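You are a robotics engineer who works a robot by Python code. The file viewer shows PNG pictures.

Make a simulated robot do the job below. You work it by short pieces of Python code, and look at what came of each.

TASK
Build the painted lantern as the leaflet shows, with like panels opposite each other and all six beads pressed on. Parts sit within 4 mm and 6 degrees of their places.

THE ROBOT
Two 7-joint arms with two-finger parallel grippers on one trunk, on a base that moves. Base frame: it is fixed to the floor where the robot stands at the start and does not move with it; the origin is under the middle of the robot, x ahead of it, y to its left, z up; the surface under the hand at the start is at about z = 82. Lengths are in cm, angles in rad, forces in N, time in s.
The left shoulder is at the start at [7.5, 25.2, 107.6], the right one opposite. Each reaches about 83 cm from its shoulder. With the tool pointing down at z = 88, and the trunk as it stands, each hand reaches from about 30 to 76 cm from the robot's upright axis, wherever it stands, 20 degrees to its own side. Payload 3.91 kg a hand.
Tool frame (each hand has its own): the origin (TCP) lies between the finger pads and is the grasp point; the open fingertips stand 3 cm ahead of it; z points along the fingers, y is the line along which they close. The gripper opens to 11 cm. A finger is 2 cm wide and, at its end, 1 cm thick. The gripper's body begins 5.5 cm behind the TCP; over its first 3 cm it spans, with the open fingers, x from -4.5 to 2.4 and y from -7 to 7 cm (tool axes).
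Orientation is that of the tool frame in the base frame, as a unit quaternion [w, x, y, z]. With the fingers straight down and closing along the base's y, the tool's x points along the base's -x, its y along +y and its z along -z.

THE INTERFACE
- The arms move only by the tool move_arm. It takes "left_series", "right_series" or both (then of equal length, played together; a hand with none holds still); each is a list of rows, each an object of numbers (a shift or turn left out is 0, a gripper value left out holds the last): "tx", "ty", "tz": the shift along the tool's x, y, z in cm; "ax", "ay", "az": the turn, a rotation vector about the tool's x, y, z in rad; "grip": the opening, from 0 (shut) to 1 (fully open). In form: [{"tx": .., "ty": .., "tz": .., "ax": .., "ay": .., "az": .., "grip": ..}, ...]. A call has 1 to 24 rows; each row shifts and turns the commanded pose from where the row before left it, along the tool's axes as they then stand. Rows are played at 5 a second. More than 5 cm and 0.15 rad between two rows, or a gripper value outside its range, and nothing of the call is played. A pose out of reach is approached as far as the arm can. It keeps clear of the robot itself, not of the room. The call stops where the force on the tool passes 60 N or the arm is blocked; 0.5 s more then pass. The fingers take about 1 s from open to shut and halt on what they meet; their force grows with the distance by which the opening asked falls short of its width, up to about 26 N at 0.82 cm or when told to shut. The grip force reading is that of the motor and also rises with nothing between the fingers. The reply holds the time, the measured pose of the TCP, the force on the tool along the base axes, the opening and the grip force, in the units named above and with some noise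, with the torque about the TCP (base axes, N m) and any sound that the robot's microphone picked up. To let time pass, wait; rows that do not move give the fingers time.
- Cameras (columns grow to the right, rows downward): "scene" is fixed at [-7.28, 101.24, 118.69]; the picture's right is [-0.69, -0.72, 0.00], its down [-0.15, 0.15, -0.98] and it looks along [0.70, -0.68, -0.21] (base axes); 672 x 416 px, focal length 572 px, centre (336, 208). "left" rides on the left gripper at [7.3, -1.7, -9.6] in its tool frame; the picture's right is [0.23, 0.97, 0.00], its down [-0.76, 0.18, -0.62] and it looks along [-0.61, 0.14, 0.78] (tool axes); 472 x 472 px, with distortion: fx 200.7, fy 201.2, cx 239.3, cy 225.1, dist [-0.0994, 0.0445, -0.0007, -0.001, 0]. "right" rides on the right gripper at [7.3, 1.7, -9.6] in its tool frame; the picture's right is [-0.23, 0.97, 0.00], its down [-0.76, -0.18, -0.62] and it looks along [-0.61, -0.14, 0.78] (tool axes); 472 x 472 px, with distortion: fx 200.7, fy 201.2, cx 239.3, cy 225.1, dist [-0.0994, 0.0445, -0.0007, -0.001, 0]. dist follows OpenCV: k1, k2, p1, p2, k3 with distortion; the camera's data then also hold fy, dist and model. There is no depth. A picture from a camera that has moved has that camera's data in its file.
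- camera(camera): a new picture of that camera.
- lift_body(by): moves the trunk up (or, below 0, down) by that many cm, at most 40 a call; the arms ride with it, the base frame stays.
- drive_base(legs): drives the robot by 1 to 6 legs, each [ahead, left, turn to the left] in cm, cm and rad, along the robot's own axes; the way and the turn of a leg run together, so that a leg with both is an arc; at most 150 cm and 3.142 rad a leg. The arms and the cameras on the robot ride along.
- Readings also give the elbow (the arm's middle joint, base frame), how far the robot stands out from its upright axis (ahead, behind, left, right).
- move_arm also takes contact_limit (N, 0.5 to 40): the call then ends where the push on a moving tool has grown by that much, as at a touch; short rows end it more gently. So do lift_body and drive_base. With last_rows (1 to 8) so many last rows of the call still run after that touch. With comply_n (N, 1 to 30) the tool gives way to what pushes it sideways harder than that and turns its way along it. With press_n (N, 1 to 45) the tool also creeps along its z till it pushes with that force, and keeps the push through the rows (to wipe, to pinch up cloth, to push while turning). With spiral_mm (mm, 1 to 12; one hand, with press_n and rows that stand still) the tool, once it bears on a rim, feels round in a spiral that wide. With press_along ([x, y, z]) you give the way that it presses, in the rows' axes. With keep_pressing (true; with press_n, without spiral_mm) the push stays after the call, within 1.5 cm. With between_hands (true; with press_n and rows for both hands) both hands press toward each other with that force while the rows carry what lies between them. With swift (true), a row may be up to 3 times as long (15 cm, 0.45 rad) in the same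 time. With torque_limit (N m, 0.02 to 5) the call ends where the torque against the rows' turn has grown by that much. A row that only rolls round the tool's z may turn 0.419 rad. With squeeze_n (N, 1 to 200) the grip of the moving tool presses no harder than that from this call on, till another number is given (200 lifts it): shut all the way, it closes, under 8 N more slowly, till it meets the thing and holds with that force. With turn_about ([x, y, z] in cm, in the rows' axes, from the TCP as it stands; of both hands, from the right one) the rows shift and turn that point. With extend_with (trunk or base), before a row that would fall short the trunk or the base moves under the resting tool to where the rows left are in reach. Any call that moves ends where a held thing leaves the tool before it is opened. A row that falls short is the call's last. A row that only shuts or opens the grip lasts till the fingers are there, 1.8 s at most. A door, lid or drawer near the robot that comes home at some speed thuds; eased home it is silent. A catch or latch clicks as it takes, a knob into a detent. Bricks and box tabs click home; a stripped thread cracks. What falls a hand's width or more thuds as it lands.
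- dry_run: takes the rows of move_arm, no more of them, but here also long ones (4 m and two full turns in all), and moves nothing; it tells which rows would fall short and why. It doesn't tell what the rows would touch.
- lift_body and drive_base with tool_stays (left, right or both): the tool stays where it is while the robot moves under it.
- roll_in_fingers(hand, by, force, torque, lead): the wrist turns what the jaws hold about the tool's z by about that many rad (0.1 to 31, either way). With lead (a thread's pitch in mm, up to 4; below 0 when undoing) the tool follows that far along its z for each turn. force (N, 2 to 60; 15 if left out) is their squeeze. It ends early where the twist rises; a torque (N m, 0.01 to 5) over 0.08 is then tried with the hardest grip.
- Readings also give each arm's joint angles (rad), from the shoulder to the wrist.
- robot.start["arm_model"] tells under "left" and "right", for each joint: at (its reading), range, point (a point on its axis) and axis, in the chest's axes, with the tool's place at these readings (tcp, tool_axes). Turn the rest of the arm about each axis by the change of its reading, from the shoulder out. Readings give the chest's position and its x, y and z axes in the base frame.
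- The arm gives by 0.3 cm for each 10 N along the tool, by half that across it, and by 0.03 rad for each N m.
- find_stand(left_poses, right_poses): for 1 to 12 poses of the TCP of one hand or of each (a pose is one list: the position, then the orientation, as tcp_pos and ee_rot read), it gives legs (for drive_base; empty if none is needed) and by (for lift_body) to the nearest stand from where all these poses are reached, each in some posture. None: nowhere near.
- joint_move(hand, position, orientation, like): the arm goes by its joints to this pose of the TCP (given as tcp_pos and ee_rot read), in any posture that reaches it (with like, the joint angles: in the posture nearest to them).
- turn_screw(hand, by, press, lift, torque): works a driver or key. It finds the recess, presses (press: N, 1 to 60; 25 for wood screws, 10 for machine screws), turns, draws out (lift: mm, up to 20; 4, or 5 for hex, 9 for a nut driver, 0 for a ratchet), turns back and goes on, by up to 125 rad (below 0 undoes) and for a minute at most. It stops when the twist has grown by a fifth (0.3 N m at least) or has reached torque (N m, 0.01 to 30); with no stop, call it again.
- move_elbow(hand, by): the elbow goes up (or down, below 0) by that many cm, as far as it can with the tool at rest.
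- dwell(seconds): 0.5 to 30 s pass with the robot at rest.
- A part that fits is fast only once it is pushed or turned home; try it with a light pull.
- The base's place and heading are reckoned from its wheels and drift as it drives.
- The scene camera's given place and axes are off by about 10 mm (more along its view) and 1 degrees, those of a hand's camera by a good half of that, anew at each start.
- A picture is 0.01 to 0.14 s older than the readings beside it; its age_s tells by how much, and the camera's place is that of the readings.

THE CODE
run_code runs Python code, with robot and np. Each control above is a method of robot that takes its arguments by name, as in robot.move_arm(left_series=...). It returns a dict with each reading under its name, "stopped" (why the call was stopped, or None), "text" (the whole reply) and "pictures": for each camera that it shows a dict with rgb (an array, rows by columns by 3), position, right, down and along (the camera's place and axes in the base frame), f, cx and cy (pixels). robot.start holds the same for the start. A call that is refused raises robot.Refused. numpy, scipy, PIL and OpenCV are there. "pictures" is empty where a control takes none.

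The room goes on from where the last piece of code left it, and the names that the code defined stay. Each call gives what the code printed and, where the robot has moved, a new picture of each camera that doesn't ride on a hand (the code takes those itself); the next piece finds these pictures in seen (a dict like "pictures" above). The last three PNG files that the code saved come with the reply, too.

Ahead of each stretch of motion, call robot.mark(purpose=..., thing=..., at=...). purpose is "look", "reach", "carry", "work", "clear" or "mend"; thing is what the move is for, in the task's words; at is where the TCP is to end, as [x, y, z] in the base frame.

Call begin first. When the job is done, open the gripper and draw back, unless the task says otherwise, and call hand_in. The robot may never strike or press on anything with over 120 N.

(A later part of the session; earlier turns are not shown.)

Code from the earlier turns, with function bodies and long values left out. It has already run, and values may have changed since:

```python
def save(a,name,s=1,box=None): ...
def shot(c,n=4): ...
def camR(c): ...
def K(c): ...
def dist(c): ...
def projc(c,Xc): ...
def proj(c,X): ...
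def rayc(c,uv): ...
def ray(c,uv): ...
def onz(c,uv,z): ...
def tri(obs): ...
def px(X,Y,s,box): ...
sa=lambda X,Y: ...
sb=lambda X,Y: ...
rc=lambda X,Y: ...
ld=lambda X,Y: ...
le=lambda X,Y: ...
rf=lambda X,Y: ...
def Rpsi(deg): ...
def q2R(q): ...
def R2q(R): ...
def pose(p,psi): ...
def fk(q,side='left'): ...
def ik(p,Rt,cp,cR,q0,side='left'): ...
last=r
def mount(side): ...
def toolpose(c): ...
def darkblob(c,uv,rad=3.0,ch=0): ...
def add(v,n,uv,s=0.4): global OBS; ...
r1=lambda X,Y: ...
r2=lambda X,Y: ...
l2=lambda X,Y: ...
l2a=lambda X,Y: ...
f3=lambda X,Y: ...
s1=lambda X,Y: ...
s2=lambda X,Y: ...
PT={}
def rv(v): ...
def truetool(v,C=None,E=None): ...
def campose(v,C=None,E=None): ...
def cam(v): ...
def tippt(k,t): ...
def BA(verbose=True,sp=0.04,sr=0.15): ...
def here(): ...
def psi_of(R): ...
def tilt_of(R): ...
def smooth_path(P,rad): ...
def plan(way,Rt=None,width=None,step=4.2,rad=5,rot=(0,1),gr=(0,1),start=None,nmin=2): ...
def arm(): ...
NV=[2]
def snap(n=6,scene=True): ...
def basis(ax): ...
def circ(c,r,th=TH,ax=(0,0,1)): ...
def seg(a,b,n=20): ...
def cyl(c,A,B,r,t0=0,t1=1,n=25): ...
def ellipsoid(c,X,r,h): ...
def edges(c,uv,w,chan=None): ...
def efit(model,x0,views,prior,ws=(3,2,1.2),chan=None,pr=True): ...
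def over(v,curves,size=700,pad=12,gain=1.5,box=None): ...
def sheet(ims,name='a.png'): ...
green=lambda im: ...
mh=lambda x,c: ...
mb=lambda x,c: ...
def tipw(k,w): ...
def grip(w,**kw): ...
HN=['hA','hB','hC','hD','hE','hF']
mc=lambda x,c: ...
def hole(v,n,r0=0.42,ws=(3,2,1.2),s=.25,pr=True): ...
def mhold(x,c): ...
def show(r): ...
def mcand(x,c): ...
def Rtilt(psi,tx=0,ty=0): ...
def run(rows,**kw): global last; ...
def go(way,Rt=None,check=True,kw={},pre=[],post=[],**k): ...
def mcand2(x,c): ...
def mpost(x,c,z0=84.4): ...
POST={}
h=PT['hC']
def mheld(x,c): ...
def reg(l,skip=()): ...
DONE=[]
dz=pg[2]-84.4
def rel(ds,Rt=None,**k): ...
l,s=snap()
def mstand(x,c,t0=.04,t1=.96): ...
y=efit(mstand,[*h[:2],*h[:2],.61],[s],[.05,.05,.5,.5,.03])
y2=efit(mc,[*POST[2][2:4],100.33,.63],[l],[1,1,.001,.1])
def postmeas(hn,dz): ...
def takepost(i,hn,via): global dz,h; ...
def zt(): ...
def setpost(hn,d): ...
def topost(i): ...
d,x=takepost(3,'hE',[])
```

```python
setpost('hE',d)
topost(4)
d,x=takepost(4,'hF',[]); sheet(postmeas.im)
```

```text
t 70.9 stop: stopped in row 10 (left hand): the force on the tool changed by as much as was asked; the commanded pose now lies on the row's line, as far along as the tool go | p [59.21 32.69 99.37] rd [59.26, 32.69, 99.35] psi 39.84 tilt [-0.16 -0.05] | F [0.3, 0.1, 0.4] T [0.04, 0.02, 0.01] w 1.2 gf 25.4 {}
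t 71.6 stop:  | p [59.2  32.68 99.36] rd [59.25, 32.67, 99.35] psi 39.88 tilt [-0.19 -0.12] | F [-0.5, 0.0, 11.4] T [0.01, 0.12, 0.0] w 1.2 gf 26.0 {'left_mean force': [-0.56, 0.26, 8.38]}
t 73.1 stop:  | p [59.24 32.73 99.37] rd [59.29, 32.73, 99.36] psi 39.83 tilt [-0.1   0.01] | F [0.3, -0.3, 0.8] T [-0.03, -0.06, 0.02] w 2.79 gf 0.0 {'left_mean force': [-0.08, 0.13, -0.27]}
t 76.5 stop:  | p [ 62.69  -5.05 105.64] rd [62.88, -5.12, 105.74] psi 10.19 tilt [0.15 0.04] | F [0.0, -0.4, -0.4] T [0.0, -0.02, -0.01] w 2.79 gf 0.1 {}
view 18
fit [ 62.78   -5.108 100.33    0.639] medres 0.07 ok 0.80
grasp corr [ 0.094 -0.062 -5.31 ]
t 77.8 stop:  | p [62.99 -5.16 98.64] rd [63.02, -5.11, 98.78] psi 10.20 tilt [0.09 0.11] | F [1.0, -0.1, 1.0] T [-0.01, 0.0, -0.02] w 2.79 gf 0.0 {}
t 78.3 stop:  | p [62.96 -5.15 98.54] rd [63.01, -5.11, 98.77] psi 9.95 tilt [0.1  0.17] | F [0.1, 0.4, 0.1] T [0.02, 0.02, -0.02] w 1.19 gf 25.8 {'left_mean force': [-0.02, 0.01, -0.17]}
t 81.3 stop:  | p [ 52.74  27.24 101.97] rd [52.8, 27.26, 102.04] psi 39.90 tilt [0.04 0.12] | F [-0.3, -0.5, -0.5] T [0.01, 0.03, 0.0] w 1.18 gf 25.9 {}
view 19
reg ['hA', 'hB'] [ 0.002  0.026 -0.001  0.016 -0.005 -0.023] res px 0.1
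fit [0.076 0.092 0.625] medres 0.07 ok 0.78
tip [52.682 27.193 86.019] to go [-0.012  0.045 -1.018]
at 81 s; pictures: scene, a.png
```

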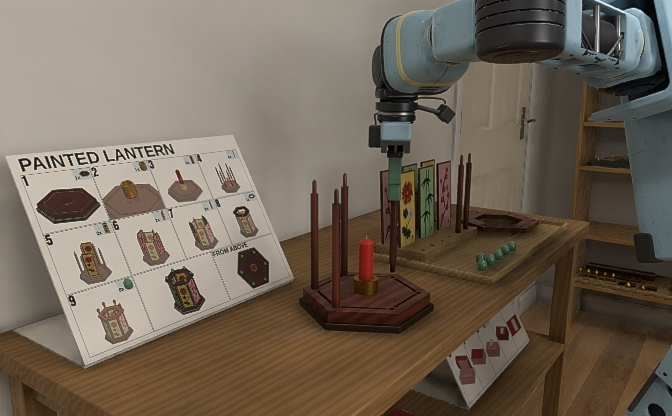

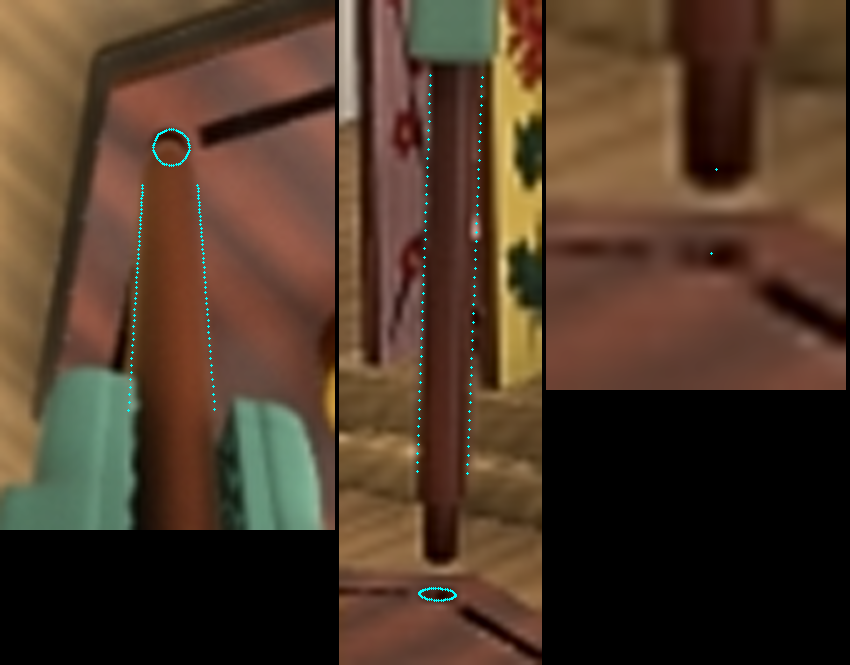

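```python
setpost('hF',d+[.02,.02,0])
topost(5)
d,x=takepost(5,'hB',[(45.5,23)]); sheet(postmeas.im)
```

```text
t 83.9 stop: stopped in row 10 (left hand): the force on the tool changed by as much as was asked; the commanded pose now lies on the row's line, as far along as the tool go | p [52.6  27.22 99.39] rd [52.66, 27.17, 99.42] psi 39.82 tilt [ 0.03 -0.01] | F [0.4, 0.6, 0.6] T [0.04, 0.01, 0.01] w 1.18 gf 25.9 {}
t 84.7 stop:  | p [52.59 27.2  99.39] rd [52.65, 27.15, 99.42] psi 39.85 tilt [ 0.   -0.09] | F [-0.6, 1.2, 13.4] T [0.07, 0.1, 0.02] w 1.18 gf 25.8 {'left_mean force': [-0.19, 0.54, 9.06]}
t 85.7 stop:  | p [52.81 27.36 99.33] rd [52.7, 27.21, 99.42] psi 39.77 tilt [0.12 0.05] | F [-0.2, 0.3, 0.1] T [-0.04, 0.0, 0.01] w 2.78 gf 0.0 {'left_mean force': [0.07, 0.14, 0.16]}
t 89.2 stop:  | p [ 63.63  -9.65 105.84] rd [63.61, -9.68, 105.86] psi 10.14 tilt [ 0.16 -0.  ] | F [0.8, -0.2, 0.3] T [0.02, -0.04, -0.02] w 2.78 gf 0.0 {}
view 20
fit [ 63.701  -9.561 100.33    0.638] medres 0.10 ok 0.76
grasp corr [ 0.075  0.093 -5.511]
t 90.4 stop:  | p [63.52 -9.66 98.71] rd [63.72, -9.55, 98.57] psi 10.06 tilt [ 0.27 -0.08] | F [0.5, -0.4, 0.0] T [-0.03, -0.02, -0.01] w 2.78 gf 0.0 {}
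t 91.2 stop:  | p [63.51 -9.66 98.7 ] rd [63.71, -9.55, 98.56] psi 10.06 tilt [ 0.26 -0.09] | F [0.5, 1.3, -0.2] T [0.0, -0.01, -0.01] w 1.15 gf 25.5 {'left_mean force': [0.29, 0.04, -0.01]}
t 95.1 stop:  | p [ 43.43  38.64 101.66] rd [43.35, 38.64, 101.68] psi 40.08 tilt [0.02 0.13] | F [0.3, -0.3, -1.0] T [-0.01, -0.04, -0.04] w 1.15 gf 26.6 {}
view 21
reg ['hA'] [-0.008  0.021 -0.004  0.024  0.009 -0.003] res px 0.0375
fit [-0.03   0.008  0.661] medres 0.12 ok 0.89
tip [43.433 38.651 85.719] to go [-0.192 -0.171 -0.722]
at 95 s; pictures: scene, a.png
```

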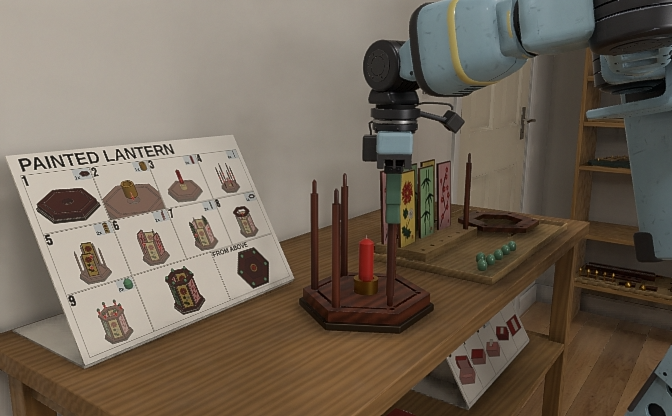

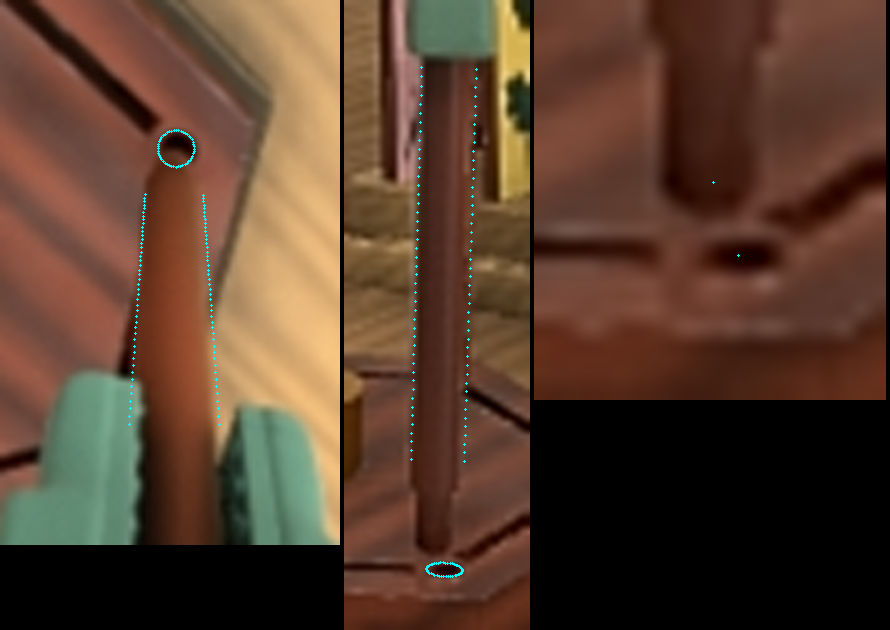

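```python
setpost('hB',d+[-.035,-.03,0])
topost(6)
d,x=takepost(6,'hA',[(46,20)]); sheet(postmeas.im)
```

```text
t 97.5 stop: stopped in row 10 (left hand): the force on the tool changed by as much as was asked; the commanded pose now lies on the row's line, as far along as the tool go | p [43.2  38.36 99.42] rd [43.29, 38.45, 99.33] psi 40.06 tilt [0.04 0.07] | F [-0.8, 0.1, -0.2] T [0.04, 0.03, -0.01] w 1.15 gf 26.9 {}
t 98.4 stop:  | p [43.19 38.51 99.32] rd [43.3, 38.42, 99.33] psi 40.02 tilt [ 0.07 -0.07] | F [-0.7, 1.0, 10.4] T [0.06, 0.13, 0.0] w 1.15 gf 25.8 {'left_mean force': [-0.76, 0.84, 8.61]}
t 99.4 stop:  | p [43.18 38.51 99.33] rd [43.29, 38.43, 99.33] psi 39.98 tilt [0.03 0.01] | F [0.5, -0.8, 0.2] T [0.01, -0.02, -0.01] w 2.79 gf 0.0 {'left_mean force': [-0.32, -0.12, -0.03]}
t 103.7 stop:  | p [ 64.51 -14.08 105.8 ] rd [64.47, -13.96, 105.91] psi 10.03 tilt [-0.04  0.06] | F [0.6, 0.0, -0.8] T [0.01, 0.03, -0.01] w 2.79 gf 0.1 {}
view 22
fit [ 64.405 -13.943 100.33    0.628] medres 0.07 ok 0.76
grasp corr [-0.102  0.135 -5.472]
t 104.8 stop:  | p [ 64.27 -13.76  98.77] rd [64.27, -13.81, 98.79] psi 10.13 tilt [-0.03  0.02] | F [0.2, -0.2, 1.5] T [-0.01, -0.04, -0.01] w 2.79 gf 0.0 {}
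t 105.6 stop:  | p [ 64.27 -13.77  98.76] rd [64.27, -13.82, 98.78] psi 10.12 tilt [-0.04  0.02] | F [-0.2, -0.8, 0.2] T [0.0, 0.01, -0.01] w 1.19 gf 26.1 {'left_mean force': [-0.07, 0.11, 0.25]}
t 109.2 stop:  | p [ 44.84  30.09 101.62] rd [44.86, 30.04, 101.55] psi 39.97 tilt [-0.1   0.17] | F [-0.1, 0.1, -0.5] T [-0.05, 0.02, 0.01] w 1.19 gf 25.7 {}
view 23
fit [-0.026 -0.224  0.642] medres 0.17 ok 0.98
tip [44.865 30.041 85.549] to go [-0.16   0.1   -0.548]
at 109 s; pictures: scene, a.png
```

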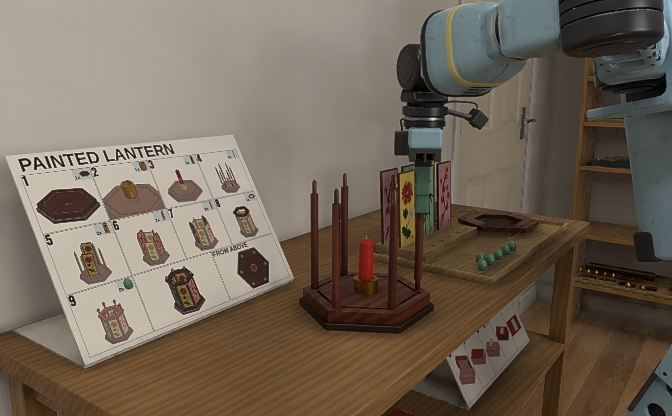

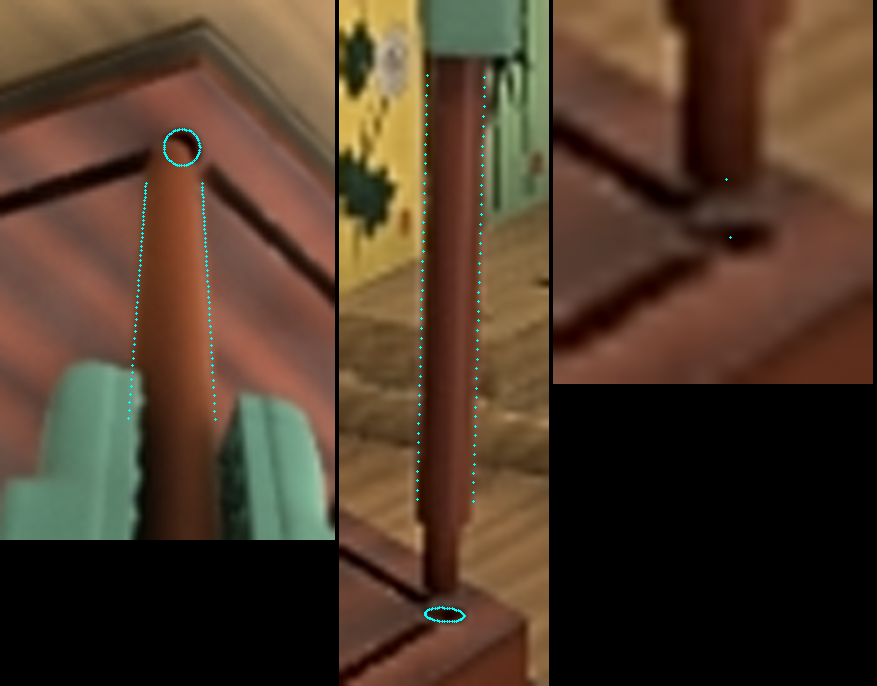

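```python
setpost('hA',d+[-.035,-.03,0])
C0=np.mean([PT[n] for n in HN],0); wz=np.mean([((PT[n]-C0)[0]+1j*(PT[n]-C0)[1])*np.exp(-1j*np.pi/3*k) for k,n in enumerate(['hD','hC','hB','hA','hF','hE'])]); A0=np.degrees(np.angle(wz)); RH=abs(wz); print(C0,A0,RH,RH*np.cos(np.pi/6))
def uvec(a): return np.array([np.cos(np.radians(a)),np.sin(np.radians(a)),0])
def mslot(a):
    n=uvec(a);t=uvec(a+90)
    def m(x,c):
        M=C0+n*x[0]+t*x[1]
        return [seg(M+sg*n*x[2]-t*3,M+sg*n*x[2]+t*3) for sg in(1,-1)]+[seg(M+sg*t*x[3]-n*.12,M+sg*t*x[3]+n*.12,5) for sg in(1,-1)]
    return m
cur=[]
for a in (130,190,250,310):
    x=efit(mslot(a),[7.33,0,.25,3.4],['L4'],[.3,.3,.2,.3]); cur+=mslot(a)(x,None)
# panel: centre x,y at top, top z, normal angle, half width, thickness, lean
def panel_pts(x,zb=84.4):
    n=uvec(x[3]);t=uvec(x[3]+90); T=np.array(x[:3]); B=np.array([x[0],x[1],zb])-n*x[6]
    return n,t,T,B
def mpan(x,c):
    n,t,T,B=panel_pts(x); cu=[]
    sg=np.sign((T-c['position'])@n)
    cu.append(seg(T+sg*n*x[5]/2-t*3,T+sg*n*x[5]/2+t*3))
    return cu+[seg(T-sg*n*x[5]/2-t*3,T-sg*n*x[5]/2+t*3)]+[seg(T+a*n*x[5]/2+b*t*x[4],B+a*n*x[5]/2+b*t*x[4]) for a in(1,-1) for b in(1,-1)]
for k in PT:
    if k[0]=='P': print(k,PT[k],PT[k]@uvec(9.85),PT[k]@uvec(99.85))
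sheet([over('L4',cur,1100)])
M=(PT['P2l']+PT['P2r'])/2+uvec(9.85)*.2
sheet([over('L22',mpan([M[0],M[1],100.2,9.85,3.3,.4,0],cam('L22')),1400,box=[150,100,420,290])],'b.png')
sheet([over('L2',mpan([M[0],M[1],100.2,9.85,3.3,.4,0],cam('L2')),800),over('S22',mpan([M[0],M[1],100.2,9.85,3.3,.4,0],cam('S22')),800)],'c.png')
```

```text
t 111.8 stop: stopped in row 10 (left hand): the force on the tool changed by as much as was asked; the commanded pose now lies on the row's line, as far along as the tool go | p [44.67 30.2  99.42] rd [44.61, 30.21, 99.39] psi 39.94 tilt [-0.06  0.11] | F [0.2, 0.0, 0.0] T [0.01, -0.01, 0.01] w 1.19 gf 25.6 {}
t 112.5 stop:  | p [44.63 30.1  99.44] rd [44.6, 30.18, 99.38] psi 39.93 tilt [-0.03  0.04] | F [-0.2, -0.7, 10.8] T [0.01, 0.11, 0.04] w 1.19 gf 26.1 {'left_mean force': [-0.42, 0.3, 7.96]}
[51.2   35.58  84.999] 39.97466806373397 8.47202445425033 7.33698839886378
fit [7.331 0.03  0.274 3.439] medres 0.06 ok 1.00
fit [ 7.349 -0.011  0.277  3.461] medres 0.07 ok 1.00
fit [ 7.327 -0.02   0.269  3.465] medres 0.09 ok 1.00
fit [7.344 0.002 0.271 3.448] medres 0.10 ok 1.00
P1r [66.98   3.704 99.652] 66.62597656812017 -7.808972226585499
P2l [ 67.394   0.841 100.027] 66.5442979137636 -10.700342829585871
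P2r [68.507 -5.359 99.989] 66.58027747234578 -16.99959908397909
P3l [69.017 -8.141 99.902] 66.60651079117318 -19.827313835896554
P3r [ 70.019 -14.397  99.982] 66.5240821526687 -26.163202400139628
P4r [ 70.919   4.3   100.046] 70.60963975422936 -7.895123445329266
P5l [ 71.408   1.544 100.19 ] 70.6197767010072 -10.694587301989888
P5r [72.576 -4.67  99.988] 70.70690907262949 -17.016803510407374
P6l [73.084 -7.394 99.964] 70.74128316650756 -19.787759048191955
P6r [ 74.07  -13.695 100.144] 70.63500144817745 -26.1646390758205
at 113 s; pictures: scene, a.png, b.png, c.png
```

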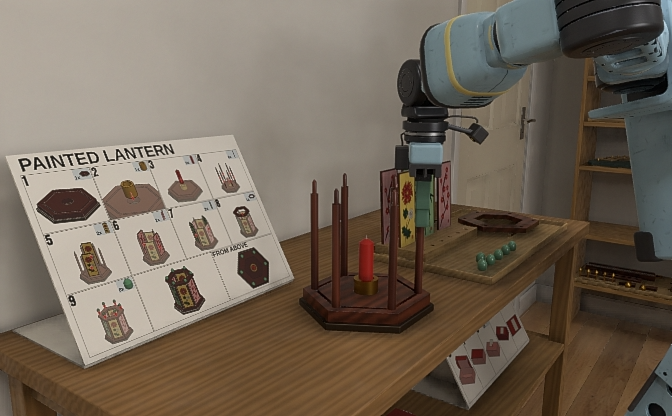

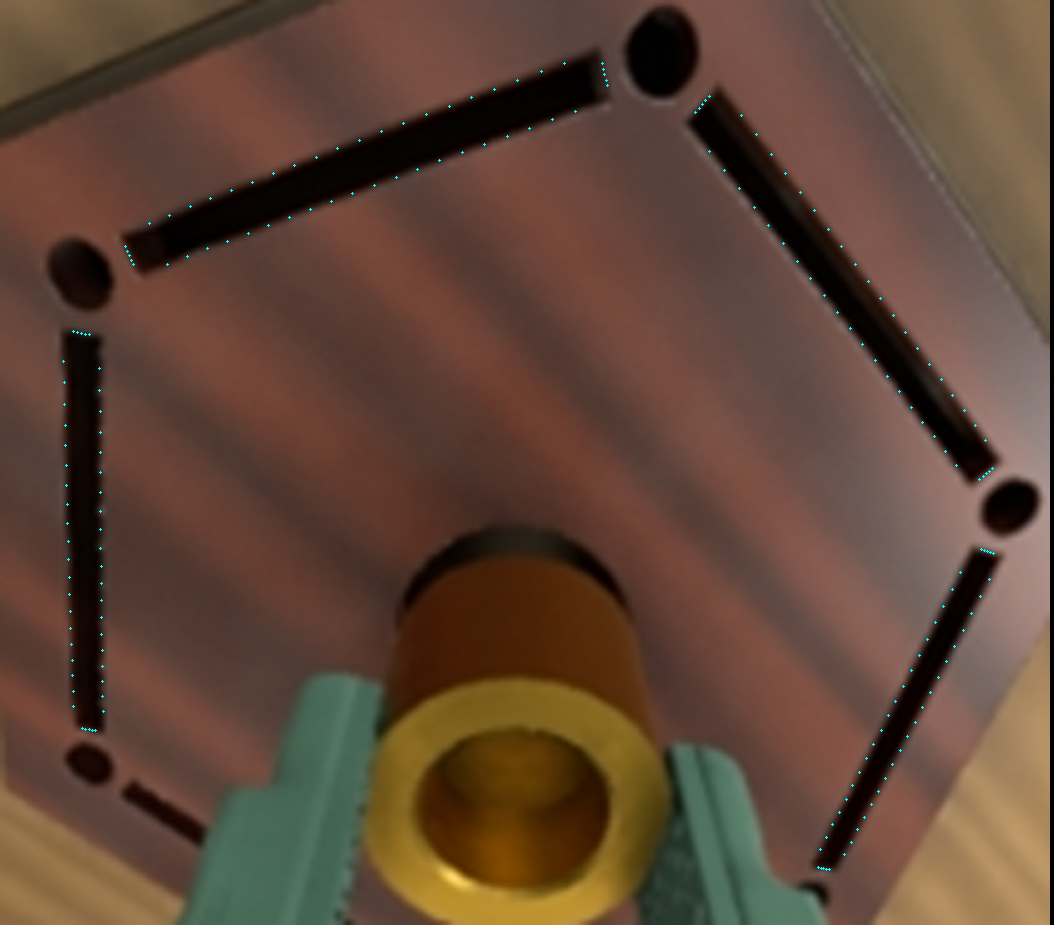

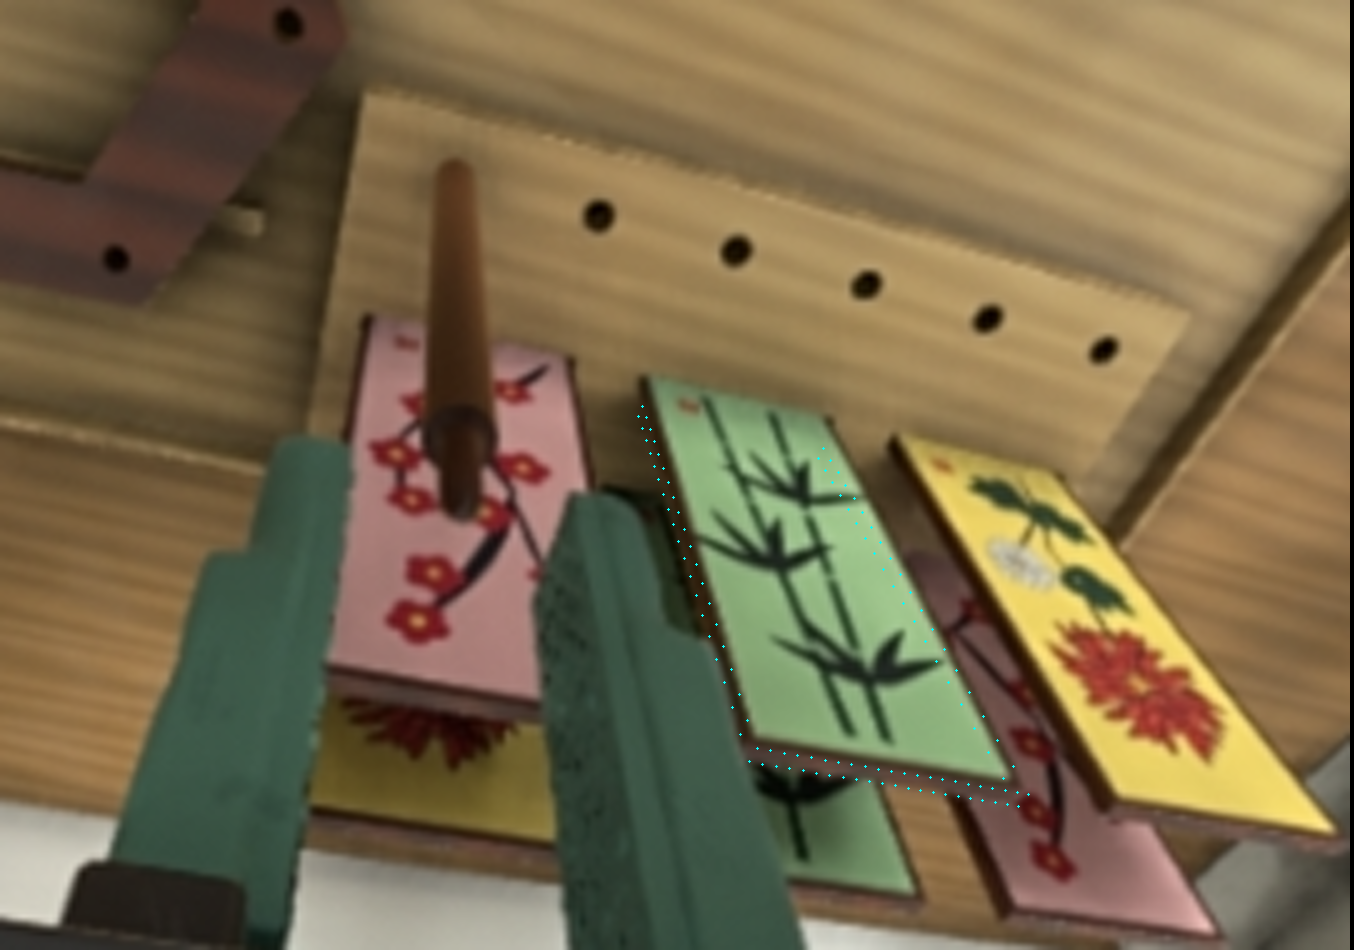

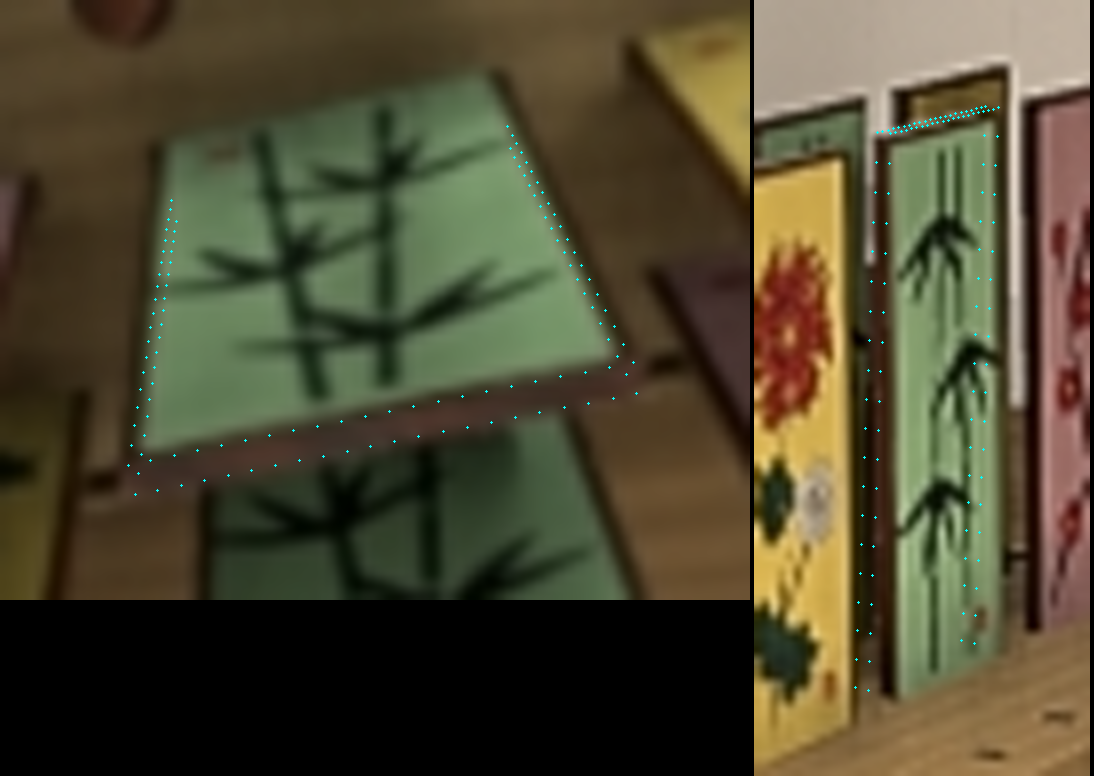

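```python
NA=9.95; nn=uvec(NA); tt=uvec(NA+90)
# face model: n at top, t centre, z top (paint), n at z=84.4, half width paint
def face(x): 
    T=nn*x[0]+tt*x[1]+[0,0,x[2]]; B=nn*x[3]+tt*x[1]+[0,0,84.4]; return T,B
def mface(back):
    def m(x,c):
        T,B=face(x); f=.95 if not back else .25
        cu=[seg(T-tt*2.9,T+tt*2.9)]+[seg(T+b*tt*x[4]+(B-T)*.03,T+(B-T)*f+b*tt*x[4]) for b in(1,-1)]
        if not back: cu.append(seg(B-tt*2.9,B+tt*2.9))
        return cu
    return m
PAN={}
for i,vs in {1:['L2','L16','L18','L20','S22'],2:['L2','L9','L22','S22','R2'],3:['L2','L16','S22','R2'],4:['L2','S22','L20'],5:['L2','R2','R1'],6:['L2','R2','R1']}.items():
    n0=66.58+4.07*(i>3); t0=-4.7-9.15*((i-1)%3)
    PAN[i]=efit(mface(i>3),[n0,t0,99.9,n0-1.0,3.15],vs,[.5,.5,.5,.5 if i<4 else .1,.1],ws=(3,2,1.2))
sheet([over('L2',sum([mface(i>3)(PAN[i],None) for i in PAN],[]),900),over('S22',sum([mface(i>3)(PAN[i],None) for i in PAN],[]),700)])
a=250;E=C0+uvec(a)*7.337+uvec(a+90)*3.45
sheet([over('L4',[seg(E-uvec(a)*.27-[0,0,d],E+uvec(a)*.27-[0,0,d],2) for d in(0,.6,1.2,1.8)],700,gain=4,pad=8),
 over('L4',[C0+uvec(190)*(7.337+.27)+uvec(280)*t-[0,0,d] for d in(0,.6,1.2,1.8) for t in(-1,1)],700,gain=4,pad=8)],'b.png')
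```

```text
fit [66.538 -4.789 99.809 65.541  3.152] medres 0.22 ok 0.93
fit [ 66.586 -13.996  99.796  65.55    3.162] medres 0.21 ok 0.89
fit [ 66.427 -23.109 100.128  65.587   3.21 ] medres 0.19 ok 0.91
fit [70.736 -4.791 99.812 69.818  3.144] medres 0.16 ok 0.87
fit [ 70.672 -13.988  99.897  69.739   3.12 ] medres 0.05 ok 0.73
fit [ 70.679 -23.157  99.858  69.761   3.103] medres 0.10 ok 0.92
at 113 s; pictures: a.png, b.png
```

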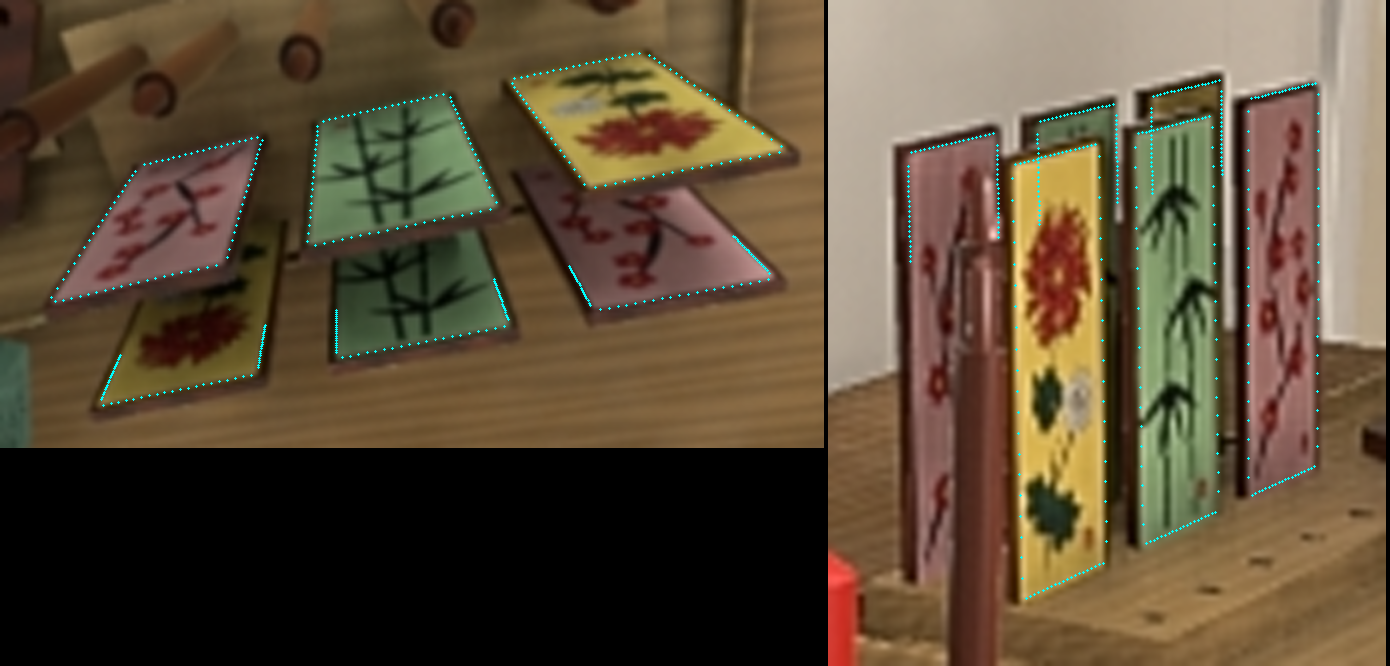

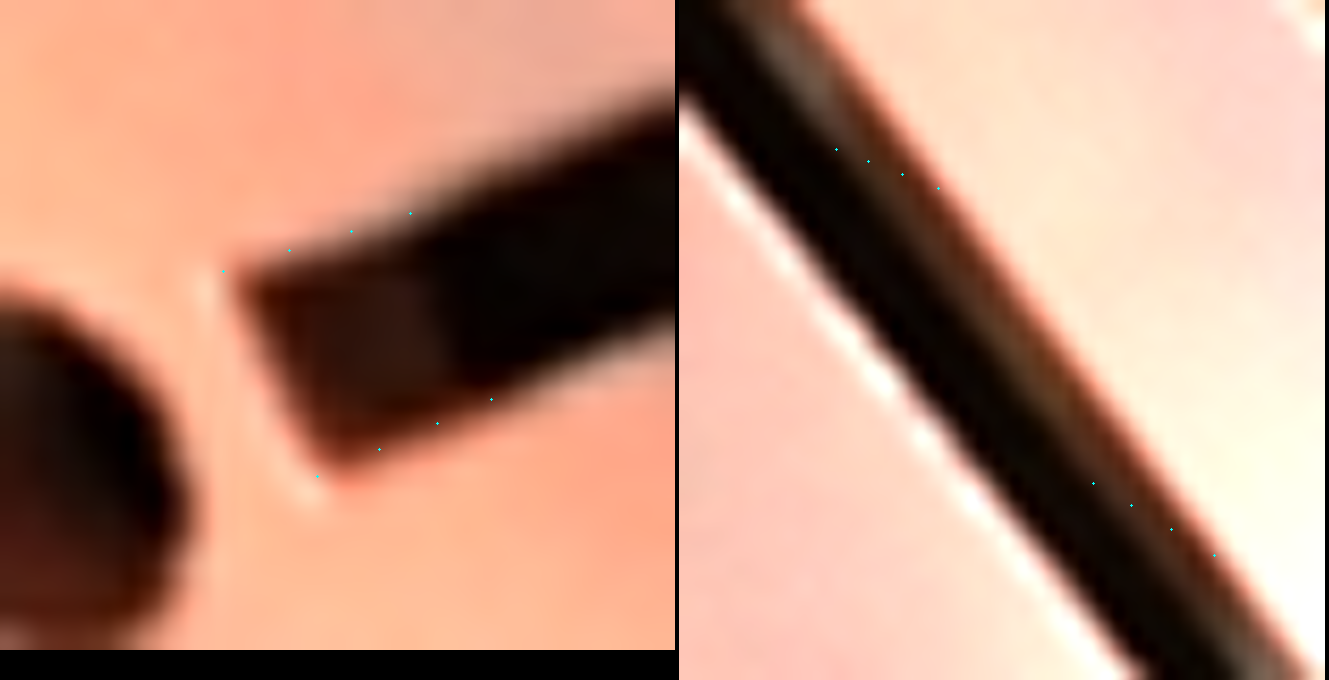

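```python
LEAN=np.radians(3.6)
up=nn*np.sin(LEAN)+np.array([0,0,np.cos(LEAN)])
RP=rv(tt*LEAN)@Rpsi(NA+90); print(tilt_of(RP),RP[:,2],up)
def pgrasp(i):
    return nn*(65.75+4.15*(i>3))+tt*(-4.79-9.18*((i-1)%3))+[0,0,84.4]+up*14.2
p=here()[0]; g=pgrasp(1); print(g)
robot.mark(purpose="clear",thing="post",at=[float(p[0]),float(p[1]),108])
grip(2.8)
robot.mark(purpose="reach",thing="yellow panel",at=[float(v) for v in g])
go([[p[0],p[1],110.2],g+up*11,g+up*6.2],RP,width=2.4,rot=(.2,.9),rad=[3.5,4]); arm()
l,s=snap()
sheet([over(l,sum([mface(False)(PAN[i],None) for i in PAN],[]),1400,box=[0,0,472,300])])
cur=[]
for n in HN:
    y=efit(mstand,[*PT[n][:2],*PT[n][:2],.61],[s],[.05,.05,.5,.5,.03],pr=False); print(n,(y[2:4]-PT[n][:2])); cur+=mstand(y,cam(s))
sheet([over(s,cur,800)],'b.png')
```

```text
[3.544 0.622] [-0.062 -0.011 -0.998] [0.062 0.011 0.998]
[66.467  6.797 98.572]
t 113.5 stop:  | p [44.73 30.24 99.39] rd [44.64, 30.25, 99.39] psi 39.92 tilt [-0.25 -0.1 ] | F [-0.2, 0.4, -0.5] T [-0.02, 0.01, 0.02] w 2.81 gf 0.1 {'left_mean force': [-0.15, 0.11, -0.2]}
t 116.7 stop:  | p [ 66.67   6.83 104.41] rd [66.81, 6.79, 104.27] psi -260.04 tilt [3.55 0.67] | F [0.4, 0.6, -0.1] T [0.01, 0.0, 0.01] w 2.48 gf 0.1 {}
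q [1.51, 1.11, -1.134, 1.843, -1.613, 1.77, -0.435] elbow [47.82, 30.15, 118.46] chest [16.1, -17.23, 123.05]
view 24
hA [-0.092  0.102]
hB [-0.007  0.06 ]
hC [-0.095  0.112]
hD [0.089 0.007]
hE [0.021 0.086]
hF [-0.26   0.006]
at 117 s; pictures: scene, a.png, b.png
```

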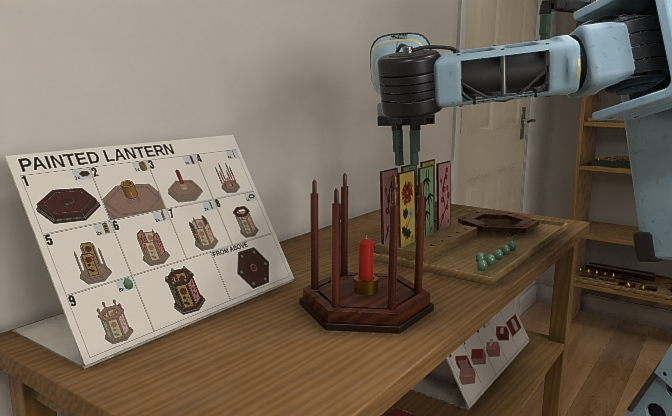

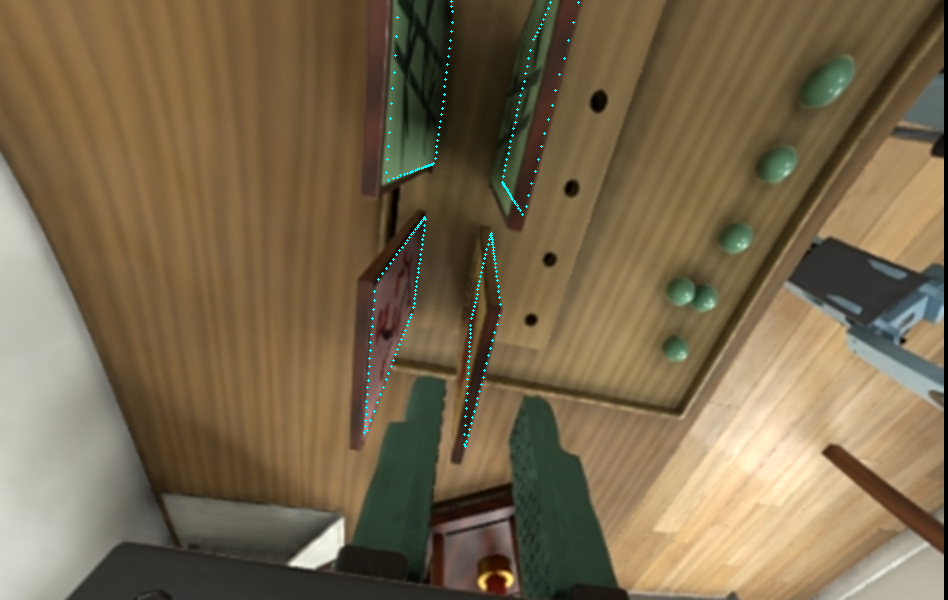

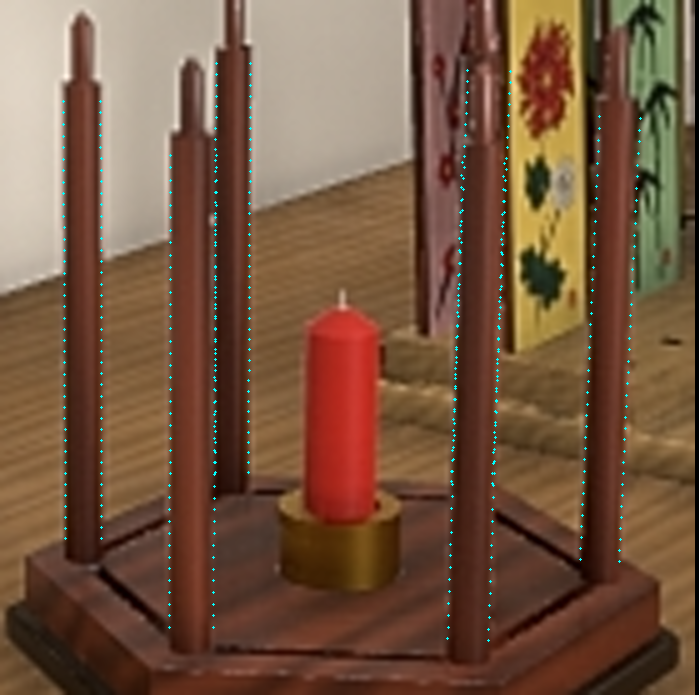

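```python
def psi_of(R): return (np.degrees(np.arctan2(R[1,1],R[0,1]))-90+90)%360-90
def mtop(x,c):
    T=nn*x[0]+tt*x[1]+[0,0,x[2]]
    return [seg(T+a*nn*x[3]-tt*3.1,T+a*nn*x[3]+tt*3.1) for a in(1,-1)]+[seg(T+b*tt*x[4]-nn*.1,T+b*tt*x[4]+nn*.1,8) for b in(1,-1)]
x1=efit(mtop,[66.75,-4.79,100,.2,3.35],[l],[1,1,.05,.1,.2]); x4=efit(mtop,[70.9,-4.79,100,.2,3.35],[l],[1,1,.05,.1,.2])
tp,tR=truetool(l); print(tR.T@(nn*x1[0]+tt*x1[1]+[0,0,x1[2]]-tp))
def mhex(x,c,angs=(130,190,250,310)): return [seg(C0+uvec(a)*x[0]+uvec(a+90)*-4.5,C0+uvec(a)*x[0]+uvec(a+90)*4.5) for a in angs]
for a in (10,130,190,250,310): y=efit(lambda x,c:mhex(x,c,[a]),[9.1],['L4'],[1])
sheet([over(l,mtop(x1,None)+mtop(x4,None),900),over('L4',mhex(y,None),700)])
```

```text
fit [ 66.801  -4.724 100.      0.25    3.347] medres 0.09 ok 0.86
fit [71.017 -4.796 99.998  0.281  3.21 ] medres 0.11 ok 0.95
[-0.071 -0.227  4.404]
fit [9.019] medres 0.05 ok 0.75
fit [9.015] medres 0.16 ok 1.00
fit [9.027] medres 0.21 ok 0.85
fit [9.038] medres 0.09 ok 1.00
fit [9.037] medres 0.19 ok 0.95
at 117 s; pictures: a.png
```

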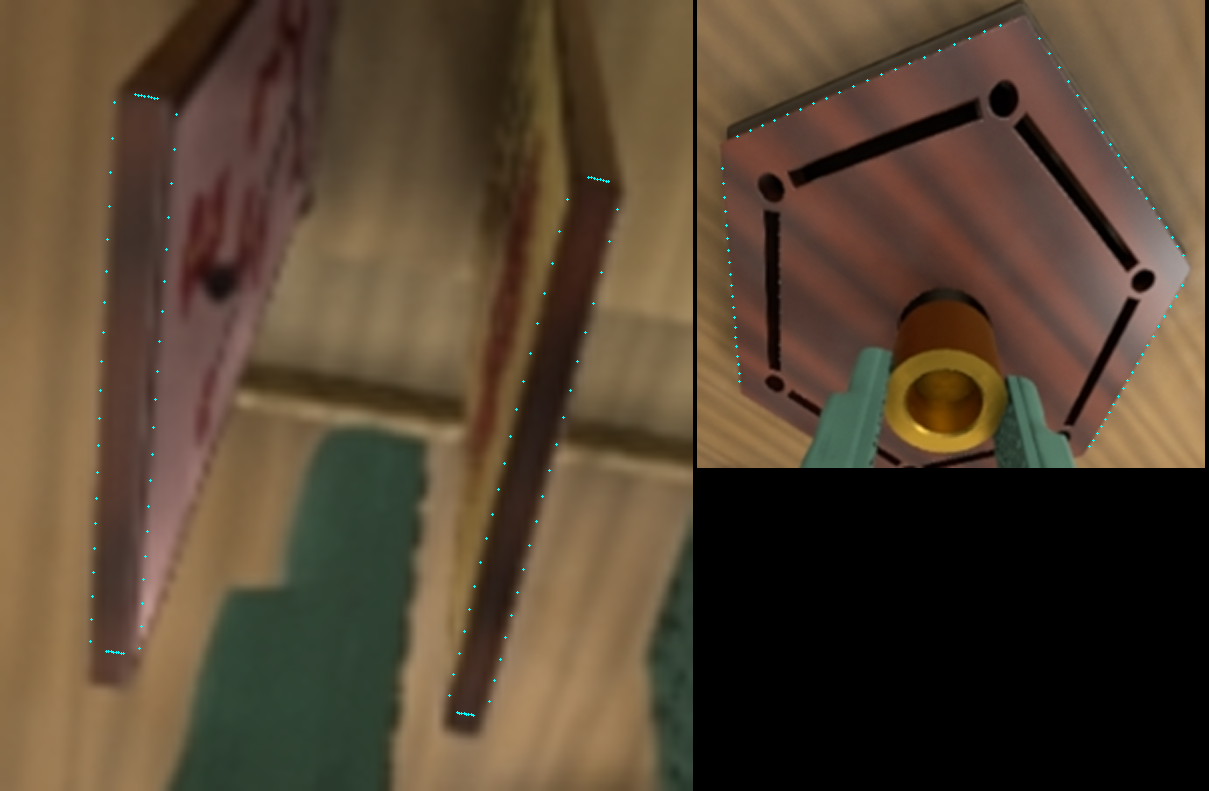

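```python
x1=efit(mtop,[66.8,-4.72,100.2,.24,3.38],[l],[1,1,.3,.1,.01],ws=(3,2,1.2)); loc=tR.T@(nn*x1[0]+tt*x1[1]+[0,0,x1[2]]-tp); print(loc)
rel([tR@[loc[0],loc[1],1.2],tR@[loc[0],loc[1],5.8]],None,step=2.5,rad=.6)
grip(0)
assert 0.15<last['left_gripper_width']<0.7
lg,sg=snap(); p=here()[0]; zg=zt()
a=A0-30; M=C0+uvec(a)*7.337
robot.mark(purpose="carry",thing="yellow panel",at=[float(M[0]),float(M[1]),99.1])
go([p+up*4,[p[0]+.3,p[1]+2,113],[M[0]+2,M[1]-12,121.8],[M[0],M[1],121.8],[M[0],M[1],119.5]],A0+60,rot=(.08,.4),rad=[1.5,5,4,2]); arm()
l,s=snap()
sheet([over(l,[],1400,box=[60,0,420,300])])
sheet([over(lg,[],700,box=[150,60,330,290])],'b.png')
```

```text
fit [ 66.888  -4.846 100.497   0.24    3.381] medres 0.08 ok 1.00
[ 0.051 -0.282  3.903]
t 117.9 stop:  | p [66.7   6.85 98.56] rd [66.73, 6.72, 98.45] psi 100.00 tilt [3.54 0.67] | F [0.0, -0.2, -0.9] T [0.0, 0.01, 0.02] w 2.48 gf 0.1 {}
t 118.4 stop:  | p [66.68  6.83 98.57] rd [66.76, 6.84, 98.58] psi 99.92 tilt [3.58 0.74] | F [0.4, 1.2, 0.4] T [0.04, -0.02, 0.0] w 0.45 gf 26.3 {'left_mean force': [0.13, 0.14, 0.2]}
view 25
Traceback (most recent call last):
  File "code38", line 9, in <module>
    go([p+up*4,[p[0]+.3,p[1]+2,113],[M[0]+2,M[1]-12,121.8],[M[0],M[1],121.8],[M[0],M[1],119.5]],A0+60,rot=(.08,.4),rad=[1.5,5,4,2]); arm()
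    ~~^^^^^^^^^^^^^^^^^^^^^^^^^^^^^^^^^^^^^^^^^^^^^^^^^^^^^^^^^^^^^^^^^^^^^^^^^^^^^^^^^^^^^^^^^^^^^^^^^^^^^^^^^^^^^^^^^^^^^^^^^^^^^
  File "code21", line 21, in go
    if 'every row is in reach' not in t: raise RuntimeError(t)
                                         ^^^^^^^^^^^^^^^^^^^^^
RuntimeError: left hand would fall short: row 10, 11, 12, 13 (row 10: joint 1, 6 at its end (1 is at the shoulder); short by 3.2 cm and 0.0 rad; another posture of the arm reaches the last pose; with extend_with the robot looks for a place from which the rows are in reach)
at 118 s; pictures: scene
```

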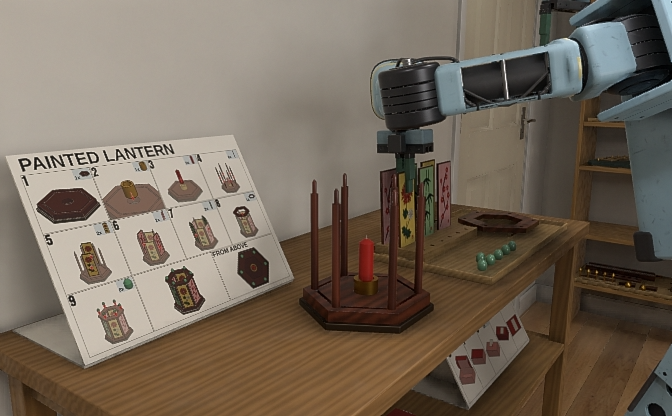

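```python
def pol(r,a,z): return np.array([*(C0+r*uvec(a))[:2],z])
p=here()[0]
go([p+up*5.2,pol(14,a,103.3),pol(8.95,a,102.1)],A0+60,rot=(.1,.5),rad=[2.6,4]); arm()
l,s=snap()
sheet([over(l,[],1400,box=[100,30,380,280])])
sheet([over(lg,[],700,box=[150,60,330,290]),over(s,[],800,box=[280,150,380,310])],'b.png')
```

```text
t 121.3 stop:  | p [ 59.98  36.89 101.91] rd [60.15, 36.99, 101.95] psi 99.95 tilt [0.16 0.2 ] | F [0.2, -0.8, -0.2] T [0.02, -0.02, 0.01] w 0.44 gf 25.6 {}
q [1.358, 1.787, -1.244, 1.695, -1.485, 1.419, -1.22] elbow [29.69, 39.53, 125.36] chest [16.14, -17.23, 123.0]
view 26
at 121 s; pictures: scene, a.png, b.png
```

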